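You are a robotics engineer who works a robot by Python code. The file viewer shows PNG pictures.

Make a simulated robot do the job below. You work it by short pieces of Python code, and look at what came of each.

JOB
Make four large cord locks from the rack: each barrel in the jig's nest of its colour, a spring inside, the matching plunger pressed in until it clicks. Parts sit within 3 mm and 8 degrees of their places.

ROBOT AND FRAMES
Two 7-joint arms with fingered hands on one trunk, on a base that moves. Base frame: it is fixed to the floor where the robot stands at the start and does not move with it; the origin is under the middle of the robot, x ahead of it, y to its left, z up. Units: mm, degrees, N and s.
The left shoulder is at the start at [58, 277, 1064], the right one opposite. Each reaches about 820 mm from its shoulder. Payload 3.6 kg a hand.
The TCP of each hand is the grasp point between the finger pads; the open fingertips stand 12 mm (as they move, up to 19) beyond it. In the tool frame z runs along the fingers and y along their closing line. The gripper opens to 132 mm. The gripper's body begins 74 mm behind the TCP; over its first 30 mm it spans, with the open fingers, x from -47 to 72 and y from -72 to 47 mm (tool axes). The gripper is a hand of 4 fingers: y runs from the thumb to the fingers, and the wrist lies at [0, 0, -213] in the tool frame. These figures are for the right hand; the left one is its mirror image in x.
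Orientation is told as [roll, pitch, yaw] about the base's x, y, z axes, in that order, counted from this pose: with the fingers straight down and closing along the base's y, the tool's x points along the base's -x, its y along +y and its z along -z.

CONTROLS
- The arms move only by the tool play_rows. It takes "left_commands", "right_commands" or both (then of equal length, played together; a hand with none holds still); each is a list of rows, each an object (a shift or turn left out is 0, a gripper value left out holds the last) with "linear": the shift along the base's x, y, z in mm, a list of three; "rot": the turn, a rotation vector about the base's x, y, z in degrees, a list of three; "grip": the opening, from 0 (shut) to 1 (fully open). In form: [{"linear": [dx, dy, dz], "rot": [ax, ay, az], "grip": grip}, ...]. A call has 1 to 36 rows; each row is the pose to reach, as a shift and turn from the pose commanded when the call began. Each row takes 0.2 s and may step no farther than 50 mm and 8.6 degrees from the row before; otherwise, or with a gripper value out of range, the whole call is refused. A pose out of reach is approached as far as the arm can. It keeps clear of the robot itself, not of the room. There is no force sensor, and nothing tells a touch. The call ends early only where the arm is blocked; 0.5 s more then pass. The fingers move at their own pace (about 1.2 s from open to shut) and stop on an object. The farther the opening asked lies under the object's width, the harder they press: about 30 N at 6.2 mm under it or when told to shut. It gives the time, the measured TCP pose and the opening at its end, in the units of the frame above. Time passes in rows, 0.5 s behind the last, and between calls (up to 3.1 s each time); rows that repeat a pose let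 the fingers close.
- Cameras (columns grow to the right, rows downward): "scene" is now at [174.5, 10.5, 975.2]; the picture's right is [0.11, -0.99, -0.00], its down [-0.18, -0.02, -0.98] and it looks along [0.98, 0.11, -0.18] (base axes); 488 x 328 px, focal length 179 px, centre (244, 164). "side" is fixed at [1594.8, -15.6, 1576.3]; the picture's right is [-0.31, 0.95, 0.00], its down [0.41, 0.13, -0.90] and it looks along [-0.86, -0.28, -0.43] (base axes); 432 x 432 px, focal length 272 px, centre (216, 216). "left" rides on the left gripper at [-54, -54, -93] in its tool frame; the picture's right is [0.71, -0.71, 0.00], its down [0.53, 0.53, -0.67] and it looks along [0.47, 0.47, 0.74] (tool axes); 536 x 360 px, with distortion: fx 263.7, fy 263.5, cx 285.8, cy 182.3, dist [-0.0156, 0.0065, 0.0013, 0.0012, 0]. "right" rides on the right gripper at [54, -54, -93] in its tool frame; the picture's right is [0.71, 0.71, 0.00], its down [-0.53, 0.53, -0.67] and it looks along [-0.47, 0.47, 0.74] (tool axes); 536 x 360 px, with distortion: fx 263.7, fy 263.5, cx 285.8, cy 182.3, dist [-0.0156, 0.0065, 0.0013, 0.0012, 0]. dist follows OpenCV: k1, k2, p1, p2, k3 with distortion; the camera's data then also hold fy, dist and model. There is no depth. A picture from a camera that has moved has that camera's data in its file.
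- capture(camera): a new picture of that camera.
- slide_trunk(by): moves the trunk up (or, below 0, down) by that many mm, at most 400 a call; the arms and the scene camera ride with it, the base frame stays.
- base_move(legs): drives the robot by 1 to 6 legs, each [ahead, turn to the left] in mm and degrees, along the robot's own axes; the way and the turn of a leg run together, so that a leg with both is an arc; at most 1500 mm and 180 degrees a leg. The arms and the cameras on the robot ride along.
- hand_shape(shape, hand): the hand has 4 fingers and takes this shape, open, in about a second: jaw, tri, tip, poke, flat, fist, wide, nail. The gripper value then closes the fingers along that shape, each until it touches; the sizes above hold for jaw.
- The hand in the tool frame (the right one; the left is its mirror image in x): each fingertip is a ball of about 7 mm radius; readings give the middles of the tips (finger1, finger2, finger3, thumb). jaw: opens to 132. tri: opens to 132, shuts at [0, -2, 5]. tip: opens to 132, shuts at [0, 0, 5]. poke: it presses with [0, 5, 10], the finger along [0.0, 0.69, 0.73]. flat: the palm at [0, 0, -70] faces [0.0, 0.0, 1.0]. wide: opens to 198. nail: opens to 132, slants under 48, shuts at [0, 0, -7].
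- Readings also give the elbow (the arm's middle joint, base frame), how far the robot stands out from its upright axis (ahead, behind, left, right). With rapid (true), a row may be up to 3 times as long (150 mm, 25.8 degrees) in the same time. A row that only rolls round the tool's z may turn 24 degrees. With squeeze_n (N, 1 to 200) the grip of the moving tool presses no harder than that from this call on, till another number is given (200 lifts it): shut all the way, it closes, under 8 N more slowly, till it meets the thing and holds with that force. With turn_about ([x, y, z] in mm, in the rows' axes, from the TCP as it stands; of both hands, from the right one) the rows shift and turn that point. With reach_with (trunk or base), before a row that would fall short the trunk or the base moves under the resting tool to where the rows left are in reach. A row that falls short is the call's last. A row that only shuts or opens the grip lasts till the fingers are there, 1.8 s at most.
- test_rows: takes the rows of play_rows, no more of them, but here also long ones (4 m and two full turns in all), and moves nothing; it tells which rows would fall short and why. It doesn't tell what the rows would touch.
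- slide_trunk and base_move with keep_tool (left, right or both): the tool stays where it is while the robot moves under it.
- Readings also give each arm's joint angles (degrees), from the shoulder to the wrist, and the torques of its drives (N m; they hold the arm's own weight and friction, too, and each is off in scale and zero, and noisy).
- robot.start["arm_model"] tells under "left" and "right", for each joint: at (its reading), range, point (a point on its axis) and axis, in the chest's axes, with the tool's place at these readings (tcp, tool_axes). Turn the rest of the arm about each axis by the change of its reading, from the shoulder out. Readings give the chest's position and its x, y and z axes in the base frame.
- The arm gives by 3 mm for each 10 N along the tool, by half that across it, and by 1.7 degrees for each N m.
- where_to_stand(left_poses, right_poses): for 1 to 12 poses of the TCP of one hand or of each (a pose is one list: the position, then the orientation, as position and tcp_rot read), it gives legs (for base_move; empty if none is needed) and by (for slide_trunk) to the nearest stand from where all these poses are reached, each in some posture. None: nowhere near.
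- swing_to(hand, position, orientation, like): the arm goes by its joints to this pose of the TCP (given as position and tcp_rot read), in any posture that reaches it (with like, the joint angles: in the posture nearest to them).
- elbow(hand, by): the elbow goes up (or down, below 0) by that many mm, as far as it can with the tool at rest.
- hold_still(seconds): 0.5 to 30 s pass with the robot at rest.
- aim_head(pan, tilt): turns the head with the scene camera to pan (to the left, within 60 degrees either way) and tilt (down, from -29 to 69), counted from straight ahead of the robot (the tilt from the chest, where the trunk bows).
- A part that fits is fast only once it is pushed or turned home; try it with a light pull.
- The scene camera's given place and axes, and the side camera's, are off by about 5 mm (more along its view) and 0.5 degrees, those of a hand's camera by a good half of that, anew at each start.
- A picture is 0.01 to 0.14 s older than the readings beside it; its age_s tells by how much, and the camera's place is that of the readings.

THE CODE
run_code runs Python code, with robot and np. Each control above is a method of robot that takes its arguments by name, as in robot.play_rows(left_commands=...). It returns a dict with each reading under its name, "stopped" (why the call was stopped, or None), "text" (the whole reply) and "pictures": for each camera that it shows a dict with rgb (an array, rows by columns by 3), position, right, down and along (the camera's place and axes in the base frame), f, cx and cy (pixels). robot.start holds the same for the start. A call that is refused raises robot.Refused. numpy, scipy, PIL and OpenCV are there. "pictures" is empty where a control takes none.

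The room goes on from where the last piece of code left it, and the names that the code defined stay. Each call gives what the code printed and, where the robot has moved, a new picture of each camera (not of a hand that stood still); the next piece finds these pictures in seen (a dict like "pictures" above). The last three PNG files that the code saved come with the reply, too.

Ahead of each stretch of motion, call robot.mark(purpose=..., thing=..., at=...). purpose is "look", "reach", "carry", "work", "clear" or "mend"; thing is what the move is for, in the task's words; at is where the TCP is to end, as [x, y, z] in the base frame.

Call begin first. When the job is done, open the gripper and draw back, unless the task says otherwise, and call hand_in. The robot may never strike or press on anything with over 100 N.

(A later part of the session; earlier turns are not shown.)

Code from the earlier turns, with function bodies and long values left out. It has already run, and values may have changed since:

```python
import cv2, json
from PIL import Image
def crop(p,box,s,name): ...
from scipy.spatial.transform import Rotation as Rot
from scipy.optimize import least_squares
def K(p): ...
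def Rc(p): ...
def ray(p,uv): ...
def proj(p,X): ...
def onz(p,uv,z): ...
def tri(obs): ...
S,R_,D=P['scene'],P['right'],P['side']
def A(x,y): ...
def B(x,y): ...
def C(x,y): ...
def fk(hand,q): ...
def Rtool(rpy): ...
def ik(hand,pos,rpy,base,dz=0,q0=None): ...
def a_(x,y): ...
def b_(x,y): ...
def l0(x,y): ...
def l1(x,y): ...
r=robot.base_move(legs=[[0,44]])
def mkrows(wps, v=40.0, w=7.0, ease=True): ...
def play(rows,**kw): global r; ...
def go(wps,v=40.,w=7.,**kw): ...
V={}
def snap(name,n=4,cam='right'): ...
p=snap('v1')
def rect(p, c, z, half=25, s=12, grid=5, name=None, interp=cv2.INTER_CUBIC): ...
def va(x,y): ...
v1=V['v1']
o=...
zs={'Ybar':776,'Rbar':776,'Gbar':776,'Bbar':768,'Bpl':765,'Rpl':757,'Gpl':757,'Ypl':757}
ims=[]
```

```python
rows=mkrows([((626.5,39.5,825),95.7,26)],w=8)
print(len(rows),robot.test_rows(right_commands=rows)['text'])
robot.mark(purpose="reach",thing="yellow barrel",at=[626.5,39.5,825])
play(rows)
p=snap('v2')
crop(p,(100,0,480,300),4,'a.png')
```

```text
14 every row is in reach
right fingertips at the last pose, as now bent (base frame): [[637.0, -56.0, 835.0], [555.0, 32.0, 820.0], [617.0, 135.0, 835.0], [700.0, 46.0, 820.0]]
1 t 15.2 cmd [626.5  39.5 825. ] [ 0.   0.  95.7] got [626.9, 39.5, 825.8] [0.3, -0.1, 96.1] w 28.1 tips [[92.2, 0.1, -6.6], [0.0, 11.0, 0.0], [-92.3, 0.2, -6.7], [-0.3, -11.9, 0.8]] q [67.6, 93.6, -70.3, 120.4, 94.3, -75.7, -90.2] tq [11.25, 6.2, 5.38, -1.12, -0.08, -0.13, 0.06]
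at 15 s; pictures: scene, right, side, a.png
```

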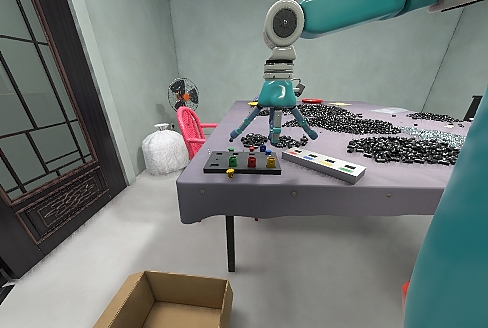

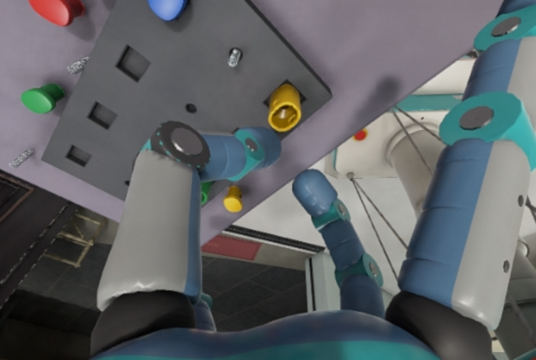

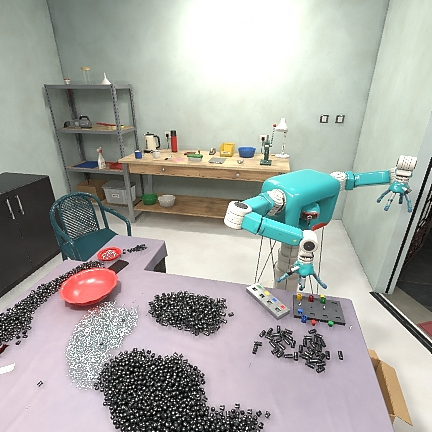

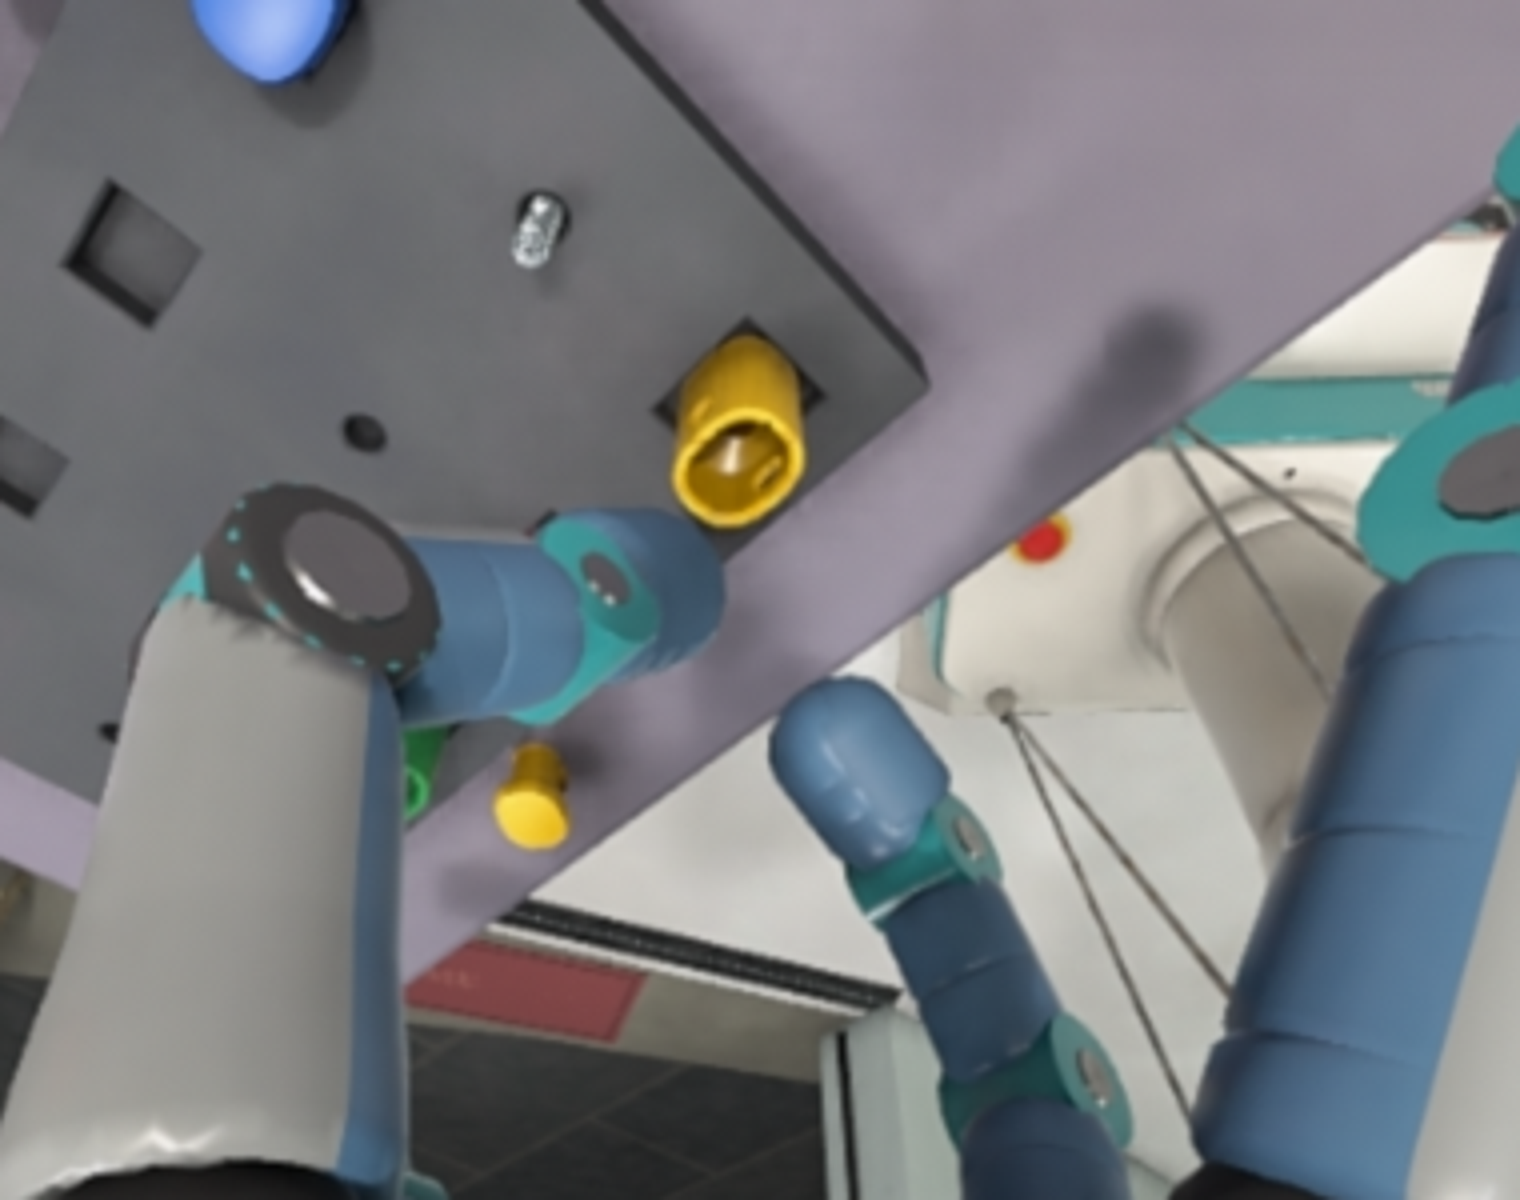

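```python
c=robot.capture(camera='right'); print(c['text'])
v2=V['v2']
def toolpose(rd): return np.array(rd['right_position'],float),Rtool(rd['right_tcp_rot'])
def toolcam(p):
    t,Rm=toolpose(p['read']); q=dict(p)
    q['position']=Rm.T@(p['position']-t)
    for k in ('right','down','along'): q[k]=Rm.T@p[k]
    return q
tc=toolcam(v2); print(tc['position'],np.round(tc['along'],3).tolist()); tc1=toolcam(v1); print(tc1['position'])
def planeview(p,o,ex,ey,half,s,grid=5):
    n=int(2*half*s); u=(np.arange(n)+.5)/s-half
    o=np.array(o,float);ex=np.array(ex,float);ey=np.array(ey,float)
    X=o+u[None,:,None]*ex+u[:,None,None]*ey
    uv=proj(p,X.reshape(-1,3)).reshape(n,n,2).astype(np.float32)-0.5
    im=cv2.remap(p['rgb'],uv[...,0],uv[...,1],cv2.INTER_CUBIC)
    if grid:
        for a in np.arange(-(half//grid)*grid,half+.1,grid):
            for b in np.arange(-(half//grid)*grid,half+.1,grid):
                cv2.circle(im,(int((a+half)*s),int((b+half)*s)),4 if a==0 and b==0 else (2 if a%10==0 and b%10==0 else 1),(255,0,0) if a==0 or b==0 else (255,255,255),-1)
    return im
Image.fromarray(planeview(tc,(0,0,0),(0,1,0),(0,0,1),50,11)).save('a.png')
def hitplane(p,uv,n,d):
    o_,v=ray(p,uv); n=np.array(n,float); return o_+v*(d-o_@n)/(v@n)
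print(hitplane(tc,(100+835/4,745/4),(1,0,0),0),hitplane(tc,(100+655/4,578/4),(1,0,0),0))
print(proj(tc,[[0,11,0],[0,-11.9,.8],[0,21,5],[0,-21,5]]))
```

```text
taken
[ 55.6 -54.3 -92. ] [-0.472, 0.472, 0.745]
[ 54.9 -54.1 -92.1]
[ 0.  17.6  5.6] [  0.  -13.2  10.6]
[[300.3 187.1]
 [264.5 158.8]
 [313.3 190.6]
 [249.5 141.1]]
at 15 s; pictures: a.png
```

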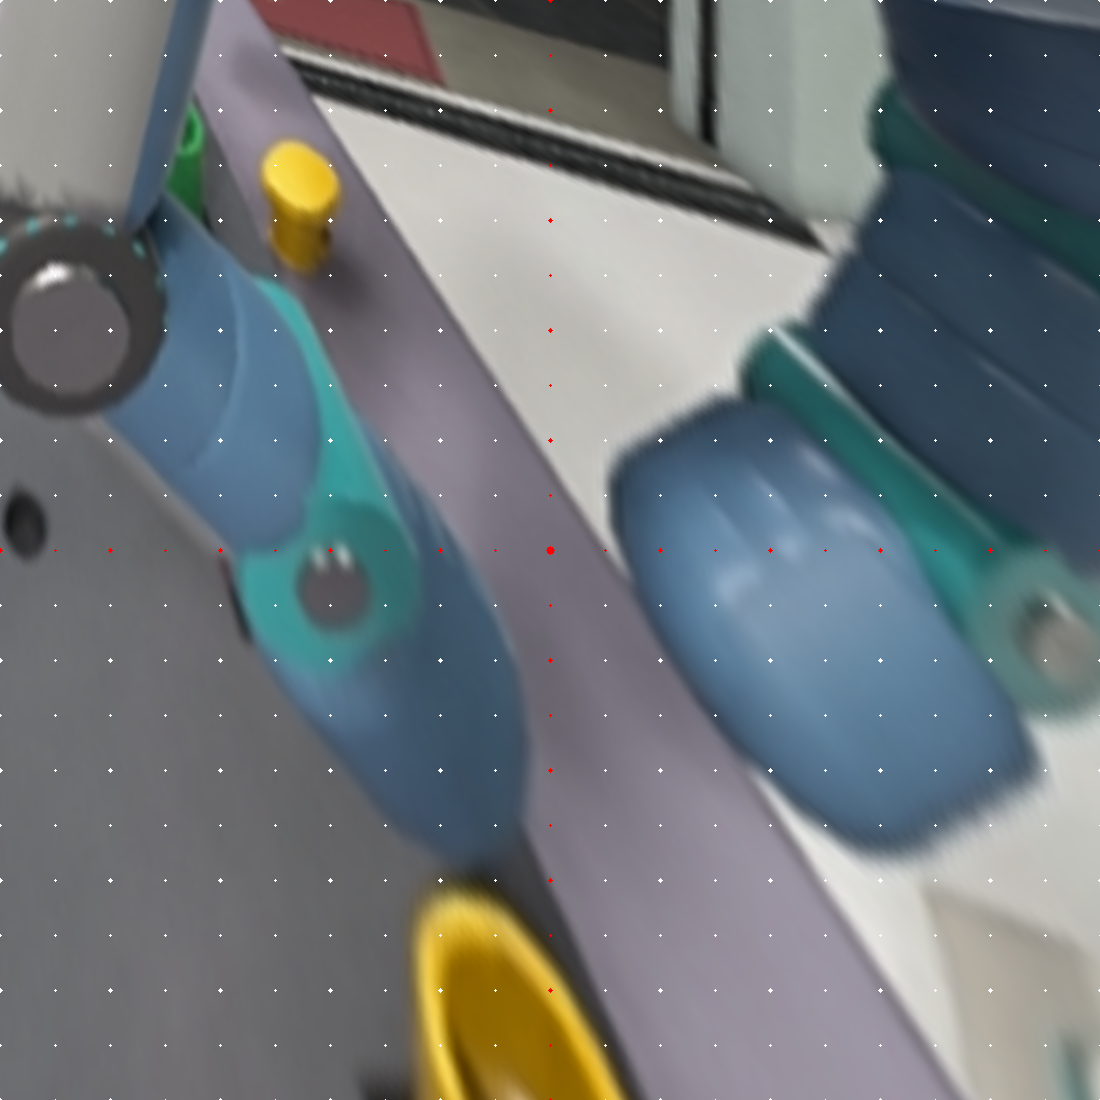

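```python
print(robot.test_rows(right_commands=[{'linear':[0,0,0]}])['text'])
r=robot.hold_still(seconds=0.5); print(r['text'])
p=snap('v2b'); tc=toolcam(p)
im=cv2.resize(p['rgb'][100:260,200:380],None,fx=8,fy=8,interpolation=cv2.INTER_CUBIC)
for t in (r['right_fingertips'][1],r['right_fingertips'][3]):
    u=proj(tc,t)[0]; d=np.linalg.norm(np.array(t)-tc['position'])
    cv2.circle(im,(int((u[0]-200)*8),int((u[1]-100)*8)),int(7*263.7/d*8),(255,0,0),2)
Image.fromarray(im).save('a.png')
```

```text
every row is in reach
right fingertips at the last pose, as now bent (base frame): [[636.0, -52.0, 831.0], [616.0, 38.0, 825.0], [618.0, 131.0, 831.0], [639.0, 40.0, 824.0]]
t: 15.7
left_position: [118.3, 439.2, 1036.8]
left_tcp_rot: [0.1, 0.1, 53.3]
left_gripper_width: 131.8
left_shape: jaw
left_fingertips: [[-72.3, -0.1, 4.7], [-0.1, 72.9, 5.5], [73.0, -0.4, 5.3], [-0.4, -72.8, 5.8]]
left_joint angles: [87.5, 64.1, -42.3, 110.4, -70.5, 115.4, -18.6]
left_joint torques: [11.46, 4.29, 5.85, -0.15, 0.16, -0.03, 0.12]
left_elbow: [-134.4, 491.2, 1116.9]
right_position: [626.8, 39.6, 825.8]
right_tcp_rot: [0.3, -0.1, 96.0]
right_gripper_width: 26.2
right_shape: tip
right_fingertips: [[91.0, 0.3, -4.8], [-0.2, 19.0, 4.4], [-90.1, -0.3, -5.4], [0.5, -19.3, 5.0]]
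right_joint angles: [67.6, 93.6, -70.3, 120.4, 94.3, -75.7, -90.1]
right_joint torques: [11.79, 6.25, 5.14, -0.92, -0.11, -0.08, 0.03]
right_elbow: [626.3, -245.7, 1108.4]
trunk travel left (down, up): [-325.0, 351.0]
robot x, y, heading: [73.4, -27.5, 53.4]
stands out: [480.0, 258.0, 551.0, 645.0]
chest position: [85.0, -13.3, 1046.9]
chest axes: [[0.5958, 0.7992, -0.0797], [-0.8018, 0.5977, 0.0], [0.0477, 0.0639, 0.9968]]
head pan, tilt: [-45.0, 24.9]
at 16 s; pictures: scene, side, a.png
```

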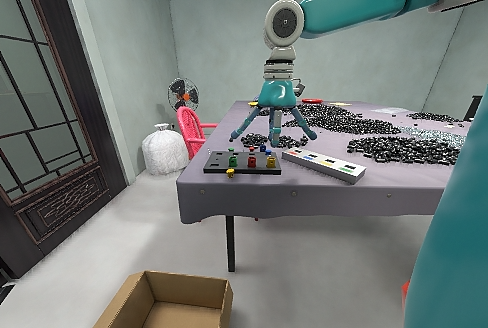

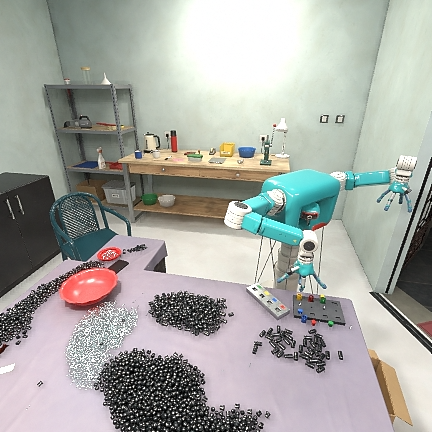

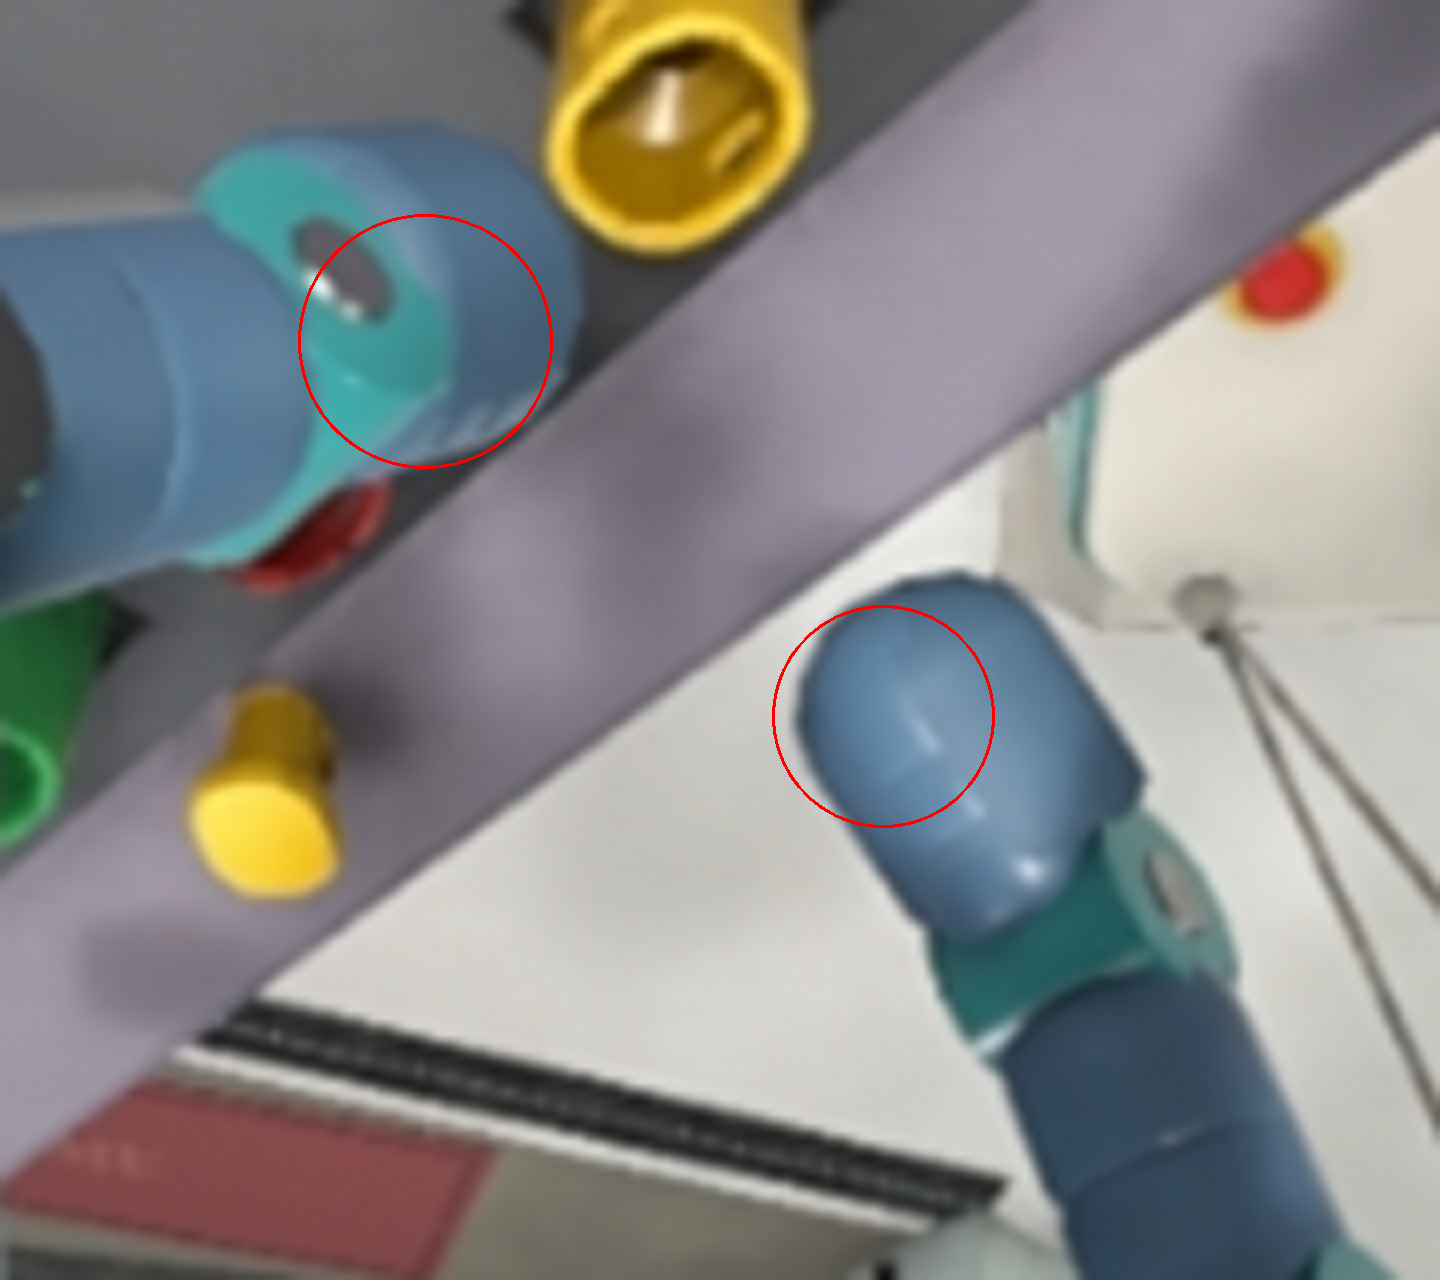

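```python
R_=dict(R_); R_['read']={k:v for k,v in robot.start.items() if k.startswith('right_')}
V['v0']=R_
for k in V:
    t=toolcam(V[k]); print(k,np.round(t['position'],2).tolist(),np.round(t['right'],4).tolist(),np.round(t['along'],4).tolist())
v2=V['v2b']
rect(v2,(670,110),753,half=110,s=6,grid=0,name='a.png');
rect(v1,(670,110),753,half=110,s=6,grid=0,name='b.png');
crop(v2,(0,0,340,220),4,'c.png')
```

```text
v1 [54.87, -54.12, -92.09] [0.7062, 0.7081, 0.0004] [-0.474, 0.4722, 0.7432]
v2 [55.58, -54.31, -91.98] [0.7068, 0.7073, -0.0003] [-0.4718, 0.4718, 0.7447]
v2b [55.57, -54.29, -91.98] [0.7068, 0.7074, -0.0003] [-0.4718, 0.4719, 0.7448]
v0 [53.66, -54.14, -91.9] [0.7067, 0.7075, 0.0021] [-0.4736, 0.471, 0.7442]
at 16 s; pictures: a.png, b.png, c.png
```

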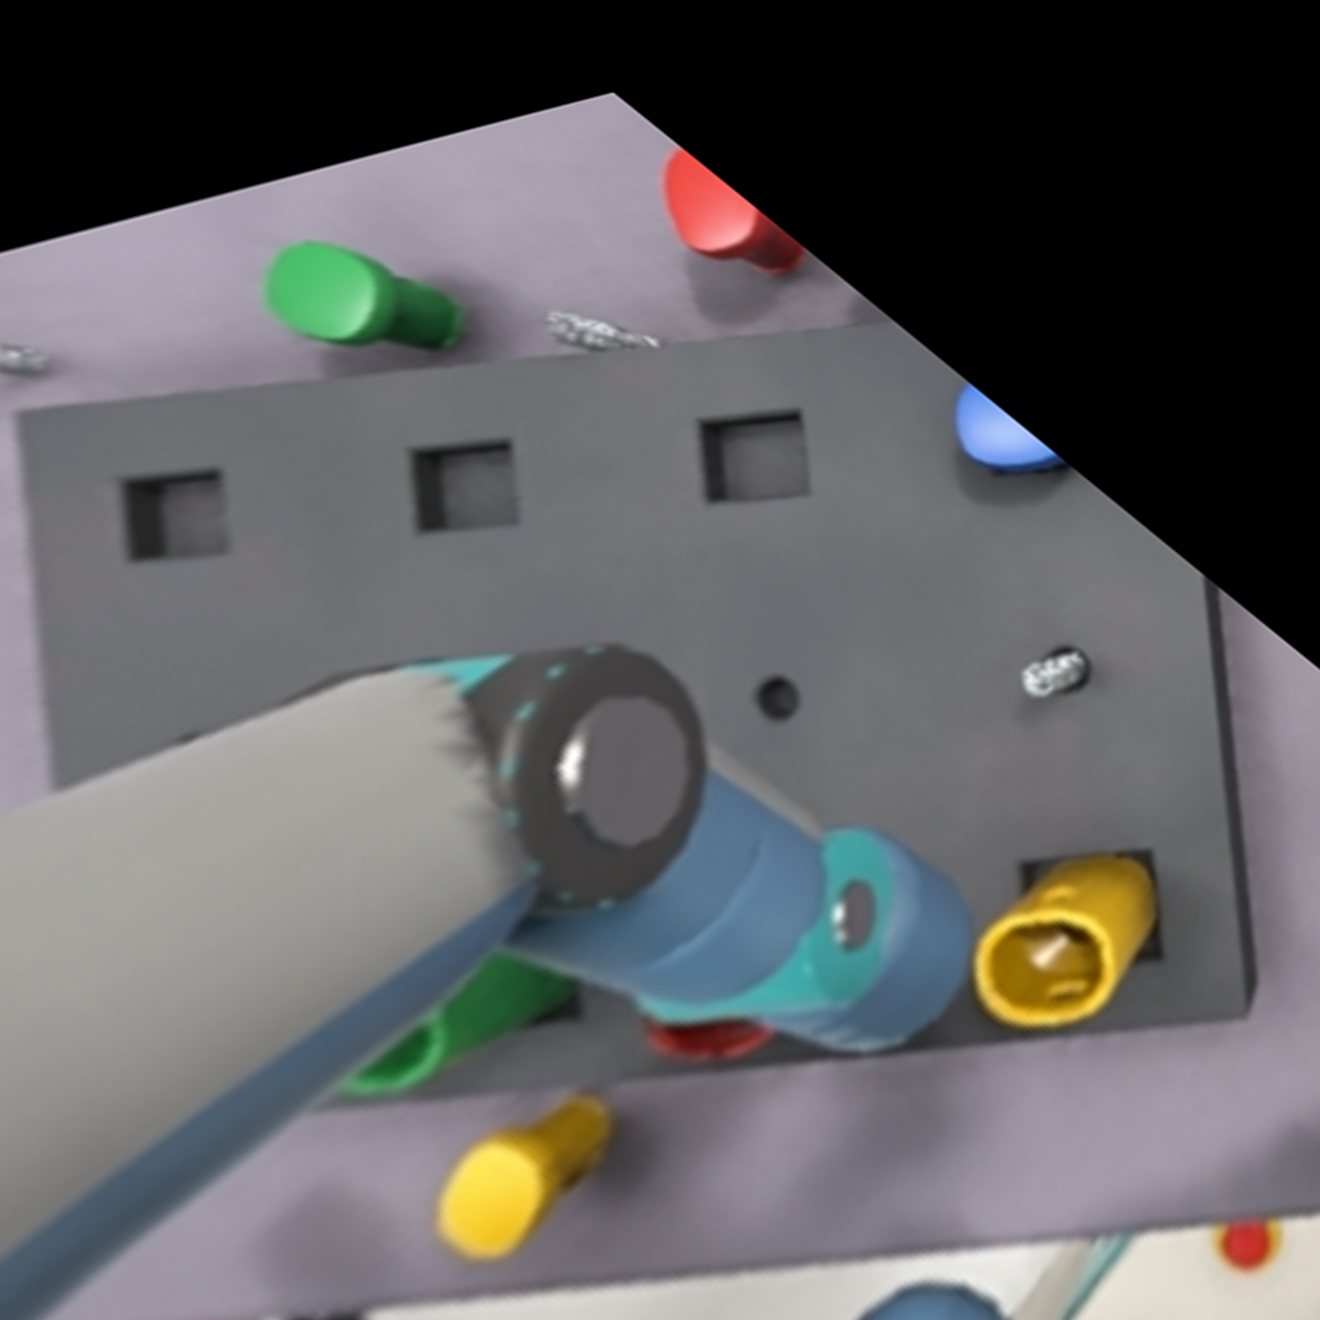

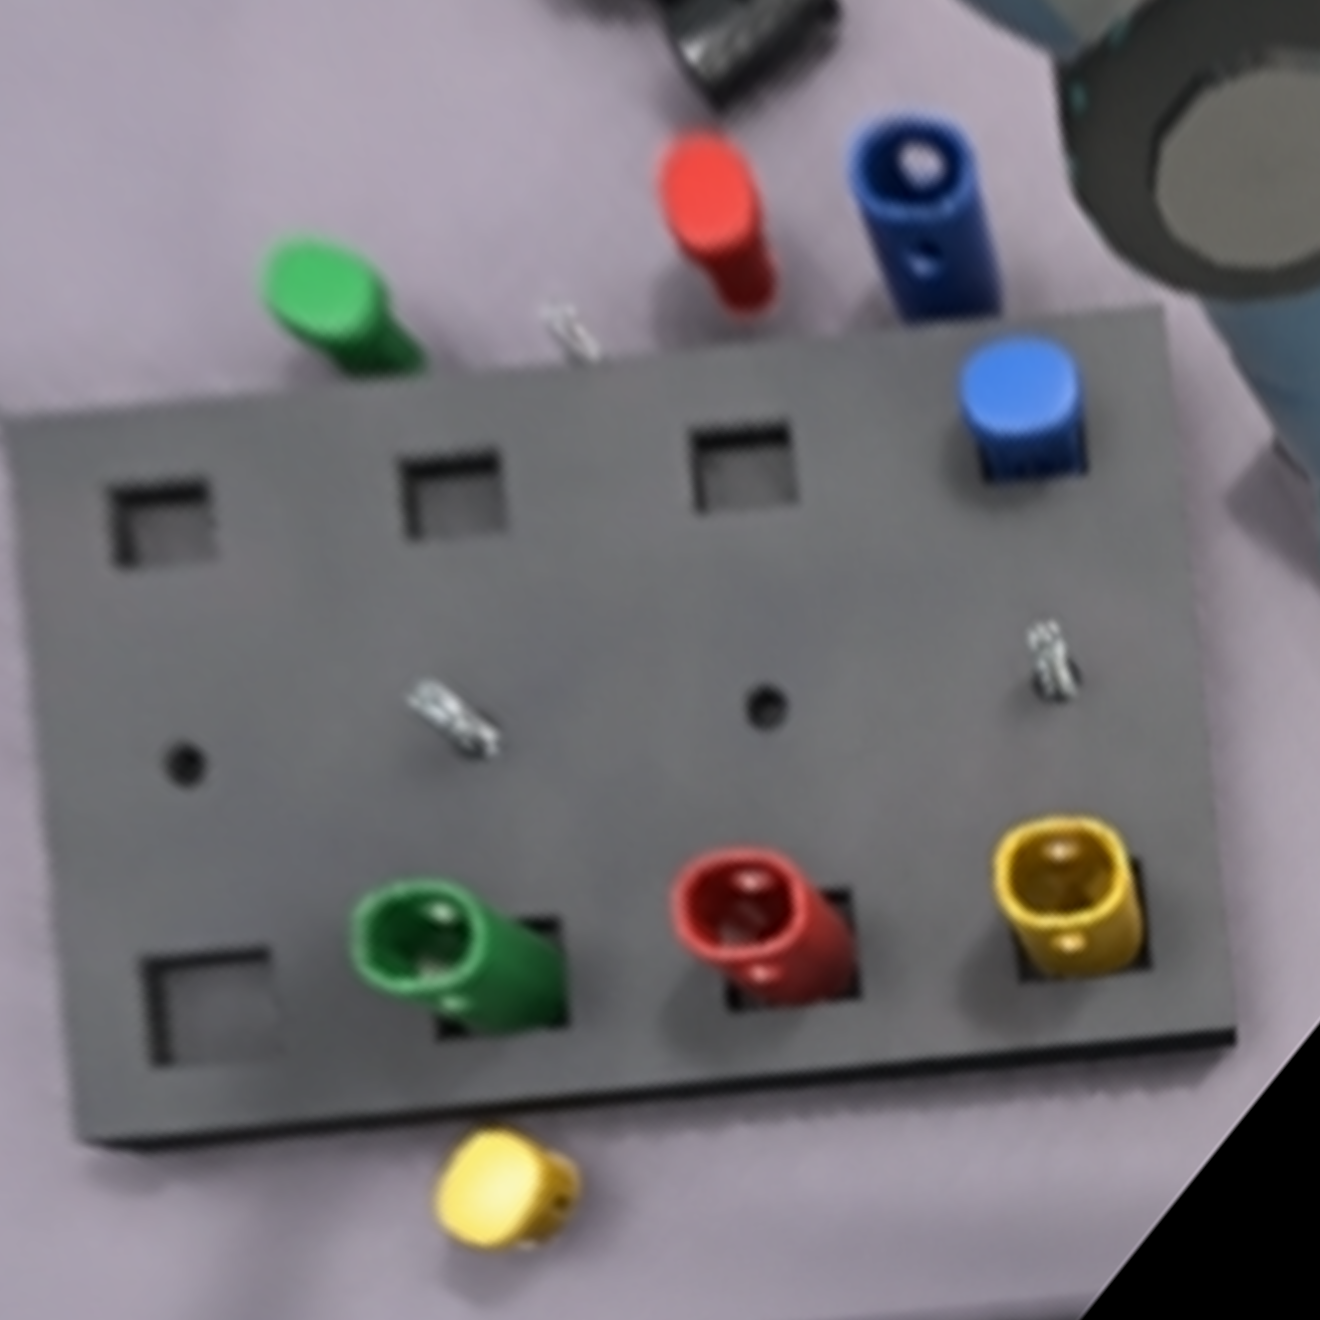

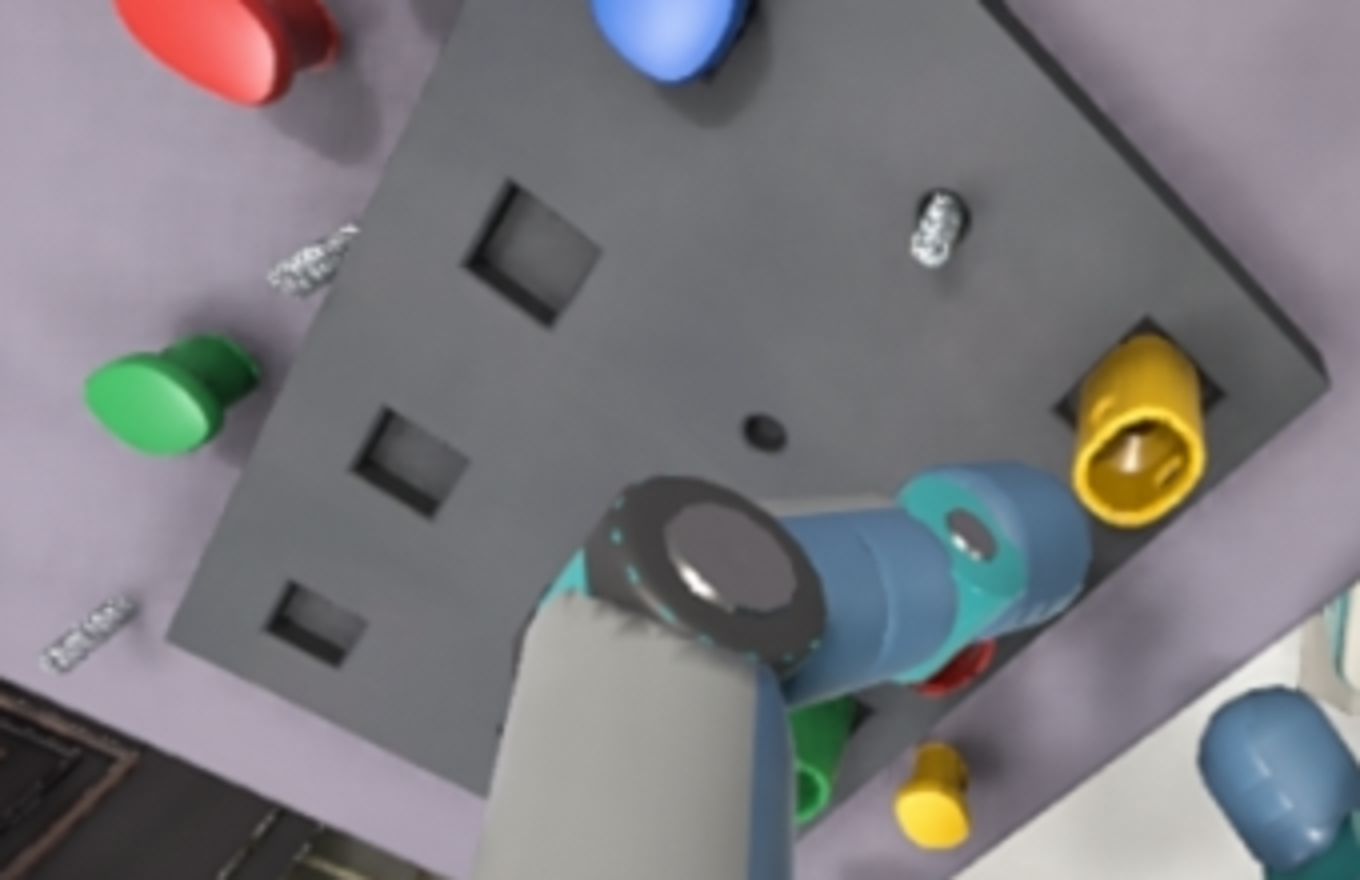

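```python
from scipy.ndimage import map_coordinates, gaussian_filter1d
def edge_obs(p,Pw,Tw,search=2.0,minstr=4.,pol=None,chan=None):
    uv=proj(p,Pw); t=proj(p,Pw+0.2*Tw)-uv; t/=np.linalg.norm(t,axis=1)[:,None]+1e-12
    n=np.c_[t[:,1],-t[:,0]]
    s=np.arange(-search-1,search+1.01,0.2)
    im=p['rgb'].astype(float) if chan is None else chan[...,None]
    prof=0
    for k in (-.6,0,.6):
        Q=uv[:,None,:]+s[None,:,None]*n[:,None,:]+k*t[:,None,:]-0.5
        prof=prof+np.stack([map_coordinates(im[...,c],[Q[...,1],Q[...,0]],order=3,mode='nearest') for c in range(im.shape[2])],-1)/3
    g=gaussian_filter1d(prof,2.0,axis=1,order=1)/0.2
    G=np.linalg.norm(g,axis=2)/np.sqrt(im.shape[2])
    if pol is not None: G=G*(np.sign(g.sum(2))==np.reshape(pol,(-1,1)))
    G2=G.copy(); G2[:,np.abs(s)>search]=0
    i=G2.argmax(1); i=np.clip(i,1,len(s)-2); a=np.arange(len(i))
    y0,y1,y2=G[a,i-1],G[a,i],G[a,i+1]
    ok=(y1>=y0)&(y1>=y2)&(y1>minstr)
    d=s[i]+0.2*np.clip(0.5*(y0-y2)/(y0-2*y1+y2-1e-9),-1,1)
    h,w=im.shape[:2]; ok&=(uv[:,0]>3)&(uv[:,0]<w-3)&(uv[:,1]>3)&(uv[:,1]<h-3)
    return uv+d[:,None]*n,n,ok,y1
def adj(p,m,e=None):
    # m: mount correction (3 mm in tool axes, 3 deg in camera axes); e: per-view correction in base axes
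    q=dict(p); Rm=Rtool(p['read']['right_tcp_rot']); M=Rc(p)
    M=Rot.from_rotvec(np.radians(m[3:6])).as_matrix()@M; pos=p['position']+Rm@m[:3]
    if e is not None:
        pos=pos+e[:3]; M=M@Rot.from_rotvec(np.radians(e[3:6])).as_matrix().T
    q['position']=pos; q['right'],q['down'],q['along']=M; return q
def rectedges(cu,cv,a,b,n=7,sides=(0,1,2,3)):
    t=np.linspace(-.36,.36,n); P_=[];T_=[]
    for k in sides:
        if k==0: P_.append(np.c_[cu+t*a,np.full(n,cv-b/2)]);T_.append(np.tile([1,0],(n,1)))
        if k==1: P_.append(np.c_[np.full(n,cu+a/2),cv+t*b]);T_.append(np.tile([0,1],(n,1)))
        if k==2: P_.append(np.c_[cu+t*a,np.full(n,cv+b/2)]);T_.append(np.tile([-1,0],(n,1)))
        if k==3: P_.append(np.c_[np.full(n,cu-a/2),cv+t*b]);T_.append(np.tile([0,-1],(n,1)))
    return np.vstack(P_),np.vstack(T_)
def toworld(P2,T2,x,y,z,yaw):
    c,s=np.cos(np.radians(yaw)),np.sin(np.radians(yaw)); M=np.array([[c,-s],[s,c]])
    return np.c_[P2@M.T+[x,y],np.full(len(P2),z)],np.c_[T2@M.T,np.zeros(len(P2))]
def rackmodel(k):
    x,y,z,yaw,L,W,pitch,row,pa,pb,ba,bb,hd=k
    E=[rectedges(0,0,L,W,40)]
    for i in range(4):
        u=(i-1.5)*pitch
        if i>0: E.append(rectedges(u,-row,pa,pb))
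        if i==3: E.append(rectedges(u,row,ba,bb))
        if i in (1,3):
            th=np.linspace(0,2*np.pi,12,endpoint=False); E.append((np.c_[u+hd/2*np.cos(th),hd/2*np.sin(th)],np.c_[-np.sin(th),np.cos(th)]))
    return toworld(np.vstack([e[0] for e in E]),np.vstack([e[1] for e in E]),x,y,z,yaw)
def overlay(p,curves,box,s,name=None,pts=None):
    im=cv2.resize(p['rgb'][box[1]:box[3],box[0]:box[2]],None,fx=s,fy=s,interpolation=cv2.INTER_CUBIC)
    for Cw,col in curves:
        for u in proj(p,Cw): cv2.circle(im,(int((u[0]-box[0])*s),int((u[1]-box[1])*s)),1,col,-1)
    if pts is not None:
        for u in pts: cv2.circle(im,(int((u[0]-box[0])*s),int((u[1]-box[1])*s)),2,(0,255,255),-1)
    if name: Image.fromarray(im).save(name)
    return im
rk=np.array([659.2,116.3,753,95.65,194,120,48.5,40.2,17.2,13.9,21.8,18.2,7.2])
mnt=np.array([-1.75,-.3,0,0,0,0.])
names=['v0','v1','v2b']; E6=np.zeros((3,6))
for it in range(4):
    Pw,Tw=rackmodel(rk); obs=[edge_obs(adj(V[n],mnt,E6[i]),Pw,Tw,search=[2.5,2,1.2,1.0][it],minstr=3) for i,n in enumerate(names)]
    def f(x):
        Pw,_=rackmodel(x[:13]); m=x[13:19]; e=x[19:].reshape(-1,6); res=[]
        for i,n in enumerate(names):
            q,nn,ok,st=obs[i]; d=((proj(adj(V[n],m,e[i]),Pw)-q)*nn).sum(1)[ok]/0.25
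            res.append(np.sign(d)*np.sqrt(np.log1p(d*d)))
        return np.concatenate(res+[m[:3]/2.5,m[3:]/0.3,(e[:,:3]/0.3).ravel(),(e[:,3:]/0.05).ravel()])
    s=least_squares(f,np.r_[rk,mnt,E6.ravel()]); rk=s.x[:13]; mnt=s.x[13:19]; E6=s.x[19:].reshape(-1,6)
    print(np.round(rk,2).tolist(),np.round(mnt,2).tolist(),s.cost)
print(np.round(E6,2).tolist()); print(np.round(np.sqrt(np.diag(np.linalg.inv(s.jac.T@s.jac)))[:19],2).tolist())
Pw,Tw=rackmodel(rk)
overlay(adj(V['v2b'],mnt,E6[2]),[(Pw,(255,0,0))],(0,0,340,220),4,'a.png');
overlay(adj(V['v1'],mnt,E6[1]),[(Pw,(255,0,0))],(150,5,380,235),5,'b.png');
```

```text
[661.34, 117.99, 744.66, 95.73, 201.79, 125.66, 50.29, 41.54, 17.85, 14.02, 22.38, 20.79, 6.42] [0.79, -2.04, -0.04, -0.21, -0.25, -0.03] 281.9934146432247
[661.75, 117.65, 745.43, 95.93, 201.28, 125.86, 50.17, 41.69, 17.7, 14.32, 22.3, 18.92, 6.85] [1.1, -1.64, -0.05, -0.19, -0.15, 0.24] 301.2521156342804
[661.51, 117.59, 746.66, 96.29, 200.34, 125.37, 49.95, 41.4, 17.56, 14.37, 22.05, 18.44, 6.88] [0.76, -1.56, -0.06, -0.16, -0.24, 0.56] 221.05640391268577
[661.1, 117.5, 747.78, 96.6, 199.38, 124.68, 49.71, 41.16, 17.45, 14.3, 21.86, 18.35, 6.81] [0.23, -1.6, -0.06, -0.15, -0.38, 0.83] 217.8209069701467
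[[-0.01, 0.39, 0.13, 0.02, -0.12, 0.02], [0.02, -0.42, 0.6, 0.03, -0.01, -0.02], [-0.01, 0.03, -0.73, -0.13, -0.07, 0.03]]
[0.4, 0.41, 2.55, 0.16, 0.4, 0.26, 0.1, 0.09, 0.09, 0.06, 0.22, 0.23, 0.11, 0.44, 0.47, 2.5, 0.05, 0.1, 0.12]
at 16 s; pictures: a.png, b.png
```

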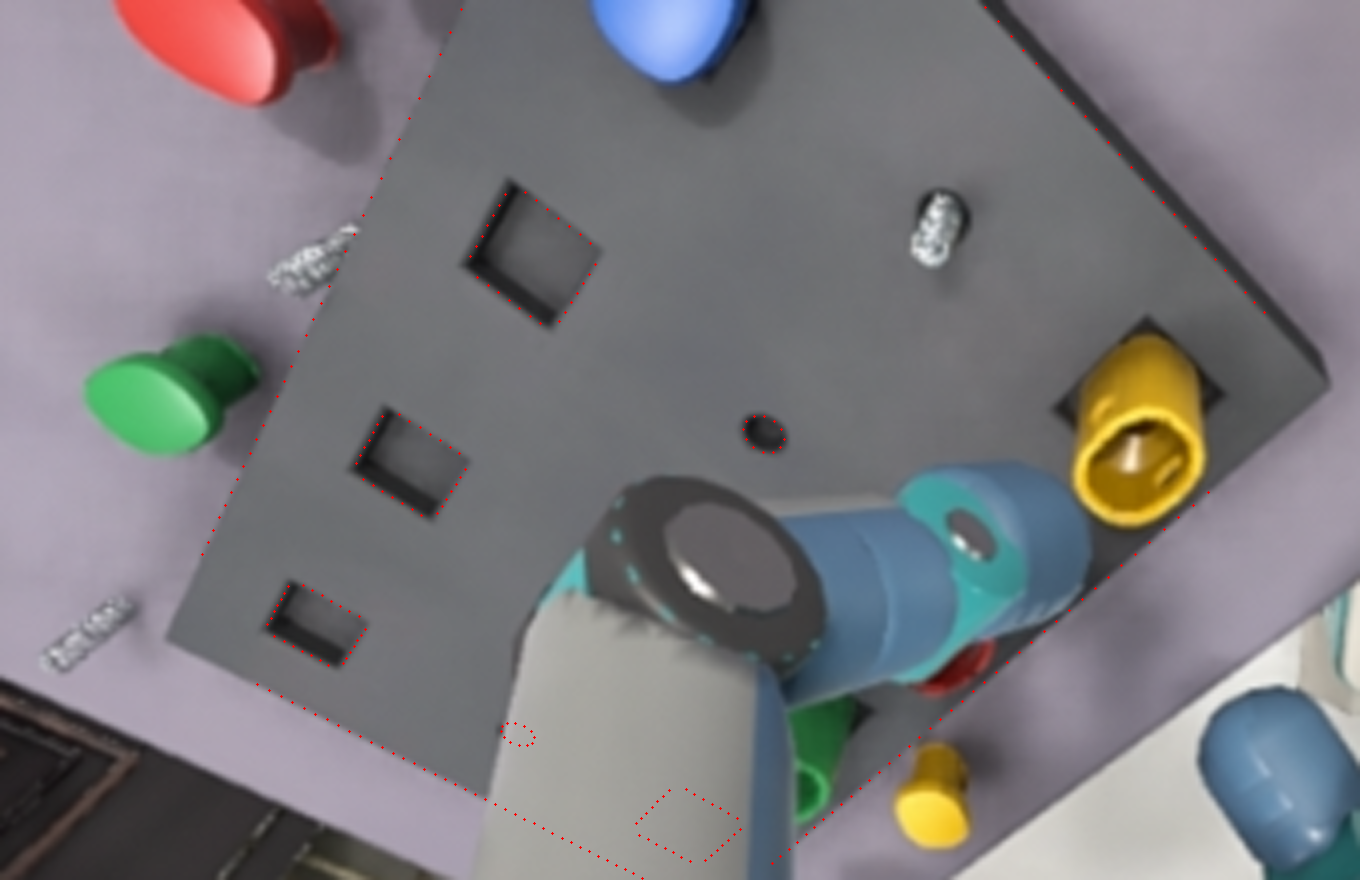

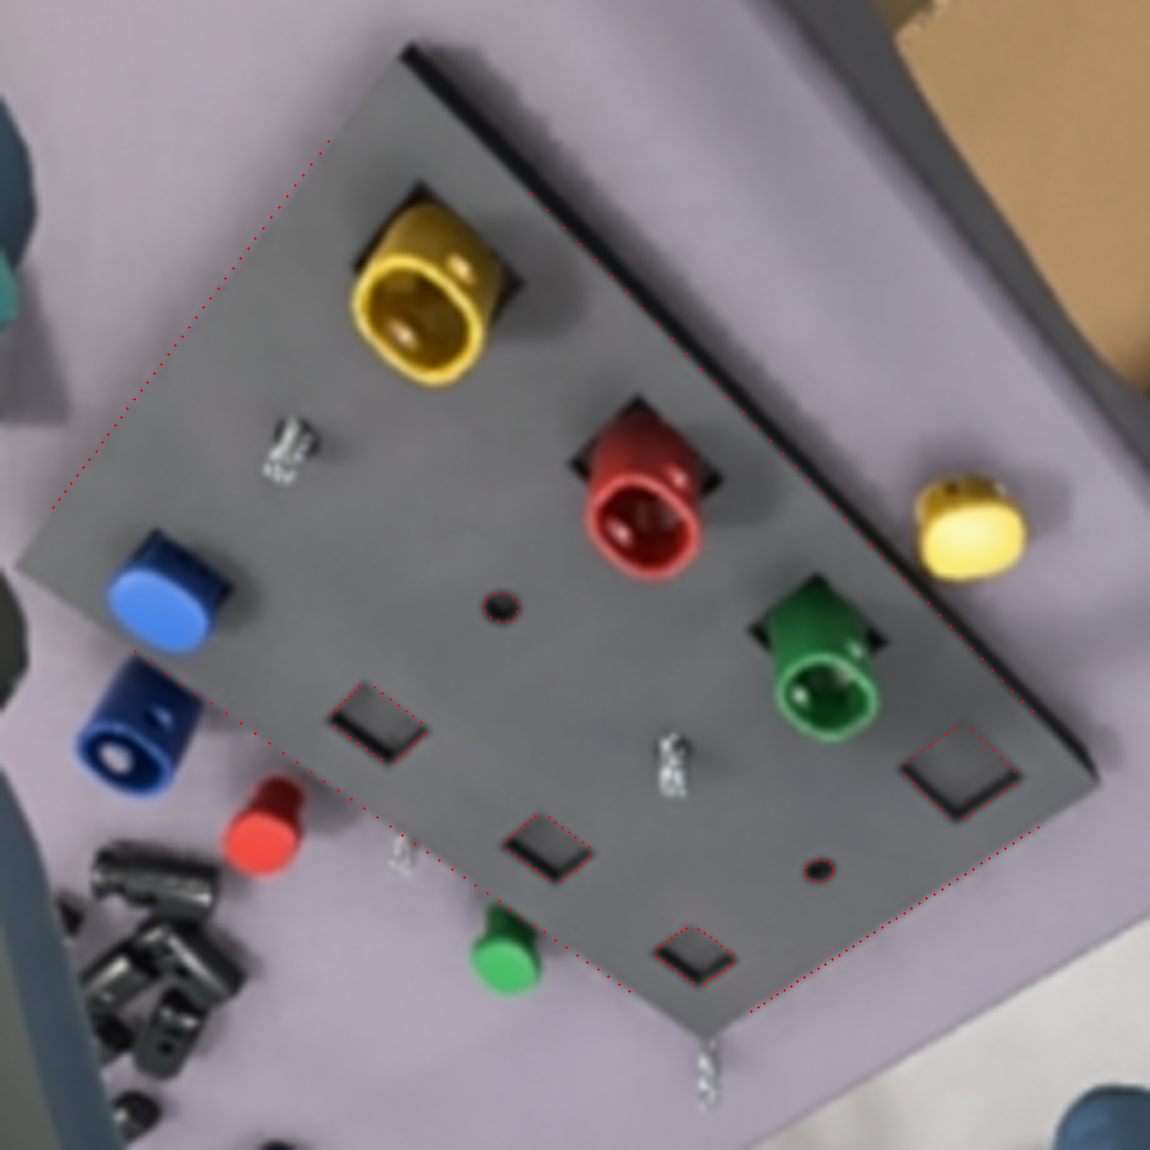

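```python
def unrect(p,c,z,half,s,col,row): return proj(p,[c[0]+half-row/s,c[1]+half-col/s,z])[0]
a2={'P4TL':(120,480),'P4TR':(222,469),'P4BL':(128,561),'P4BR':(231,552),'P3TL':(408,449),'P3TR':(512,439),'P3BL':(417,533),'P3BR':(521,523),'P2TL':(698,420),'P2TR':(802,409),'P2BL':(707,503),'P2BR':(810,493),'h2':(777,698),'B1TL':(1019,861),'B1TR':(1151,849),'B1BR':(1162,958),'NR':(1247,1013),'FL':(18,410)}
a1={'P4TL':(106,487),'P4TR':(208,477),'P4BL':(115,569),'P4BR':(218,559),'P3TL':(397,458),'P3TR':(499,448),'P3BL':(405,541),'P3BR':(508,531),'P2TL':(688,430),'P2TR':(790,420),'P2BL':(696,514),'P2BR':(798,504),'h2':(766,707),'h4':(185,764),'B1TR':(1140,859),'B1BR':(1151,967),'B1BL':(1019,980),'NR':(1236,1026),'FL':(3,422),'FR':(1165,306),'NL':(76,1141),'B4TL':(141,958),'B4TR':(271,946),'B4BL':(152,1067)}
O={'v2b':{k:unrect(V['v2b'],(670,110),753,110,6,*u) for k,u in a2.items()},'v1':{k:unrect(V['v1'],(670,110),753,110,6,*u) for k,u in a1.items()}}
def rackpt(k,name):
    x,y,z,yaw,L,W,pitch,row,pa,pb,ba,bb,hd=k
    if name in('NR','NL','FR','FL'): u=L/2*(1 if name[1]=='L' else -1); v=W/2*(1 if name[0]=='N' else -1)
    elif name[0]=='h': u=(int(name[1])-2.5)*pitch; v=0
    else:
        u=(int(name[1])-2.5)*pitch; v=row if name[0]=='B' else -row; a,b=(ba,bb) if name[0]=='B' else (pa,pb)
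        if len(name)>2: u+=a/2*(1 if name[3]=='L' else -1); v+=b/2*(1 if name[2]=='B' else -1)
    return toworld(np.array([[u,v]]),np.array([[1,0]]),x,y,z,yaw)[0][0]
rk=np.array([659.2,116.3,753,95.65,194,120,48.5,40.2,17.2,13.9,21.8,18.2,7.2]); mnt=np.zeros(6)
def fitman(O,sp=0.3,sr=0.05):
    names=list(O)
    def f(x):
        m=x[13:19]; e=x[19:].reshape(-1,6); res=[]
        for i,n in enumerate(names):
            ks=list(O[n]); res.append(((proj(adj(V[n],m,e[i]),[rackpt(x[:13],k) for k in ks])-np.array([O[n][k] for k in ks]))/0.3).ravel())
        return np.concatenate(res+[[x[12]-7.2],m[:3]/2.5,m[3:]/0.3,(e[:,:3]/sp).ravel(),(e[:,3:]/sr).ravel()])
    s=least_squares(f,np.r_[rk,mnt,np.zeros(6*len(names))])
    print(np.round(s.x[:13],2).tolist(),np.round(s.x[13:19],2).tolist(),s.cost,len(s.fun)); print(np.round(s.x[19:].reshape(-1,6),2).tolist())
    print(np.round(np.sqrt(np.diag(np.linalg.inv(s.jac.T@s.jac)))[:19],2).tolist()); return s
s=fitman(O)
rect(V['v0'],(670,110),753,half=110,s=6,grid=0,name='a.png');
```

```text
[661.28, 116.15, 752.91, 95.73, 193.72, 120.53, 48.4, 40.33, 17.25, 13.95, 21.99, 18.17, 7.2] [-1.86, 0.46, 0.0, -0.17, 0.08, 0.06] 10.918723447599382 103
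[[-0.02, 0.01, -0.04, -0.01, -0.0, -0.01], [0.02, -0.01, 0.04, -0.0, -0.01, 0.01]]
[0.55, 0.66, 3.04, 0.3, 1.8, 1.12, 0.46, 0.38, 0.2, 0.16, 0.26, 0.24, 1.0, 0.9, 0.91, 2.5, 0.13, 0.21, 0.23]
at 16 s; pictures: a.png
```

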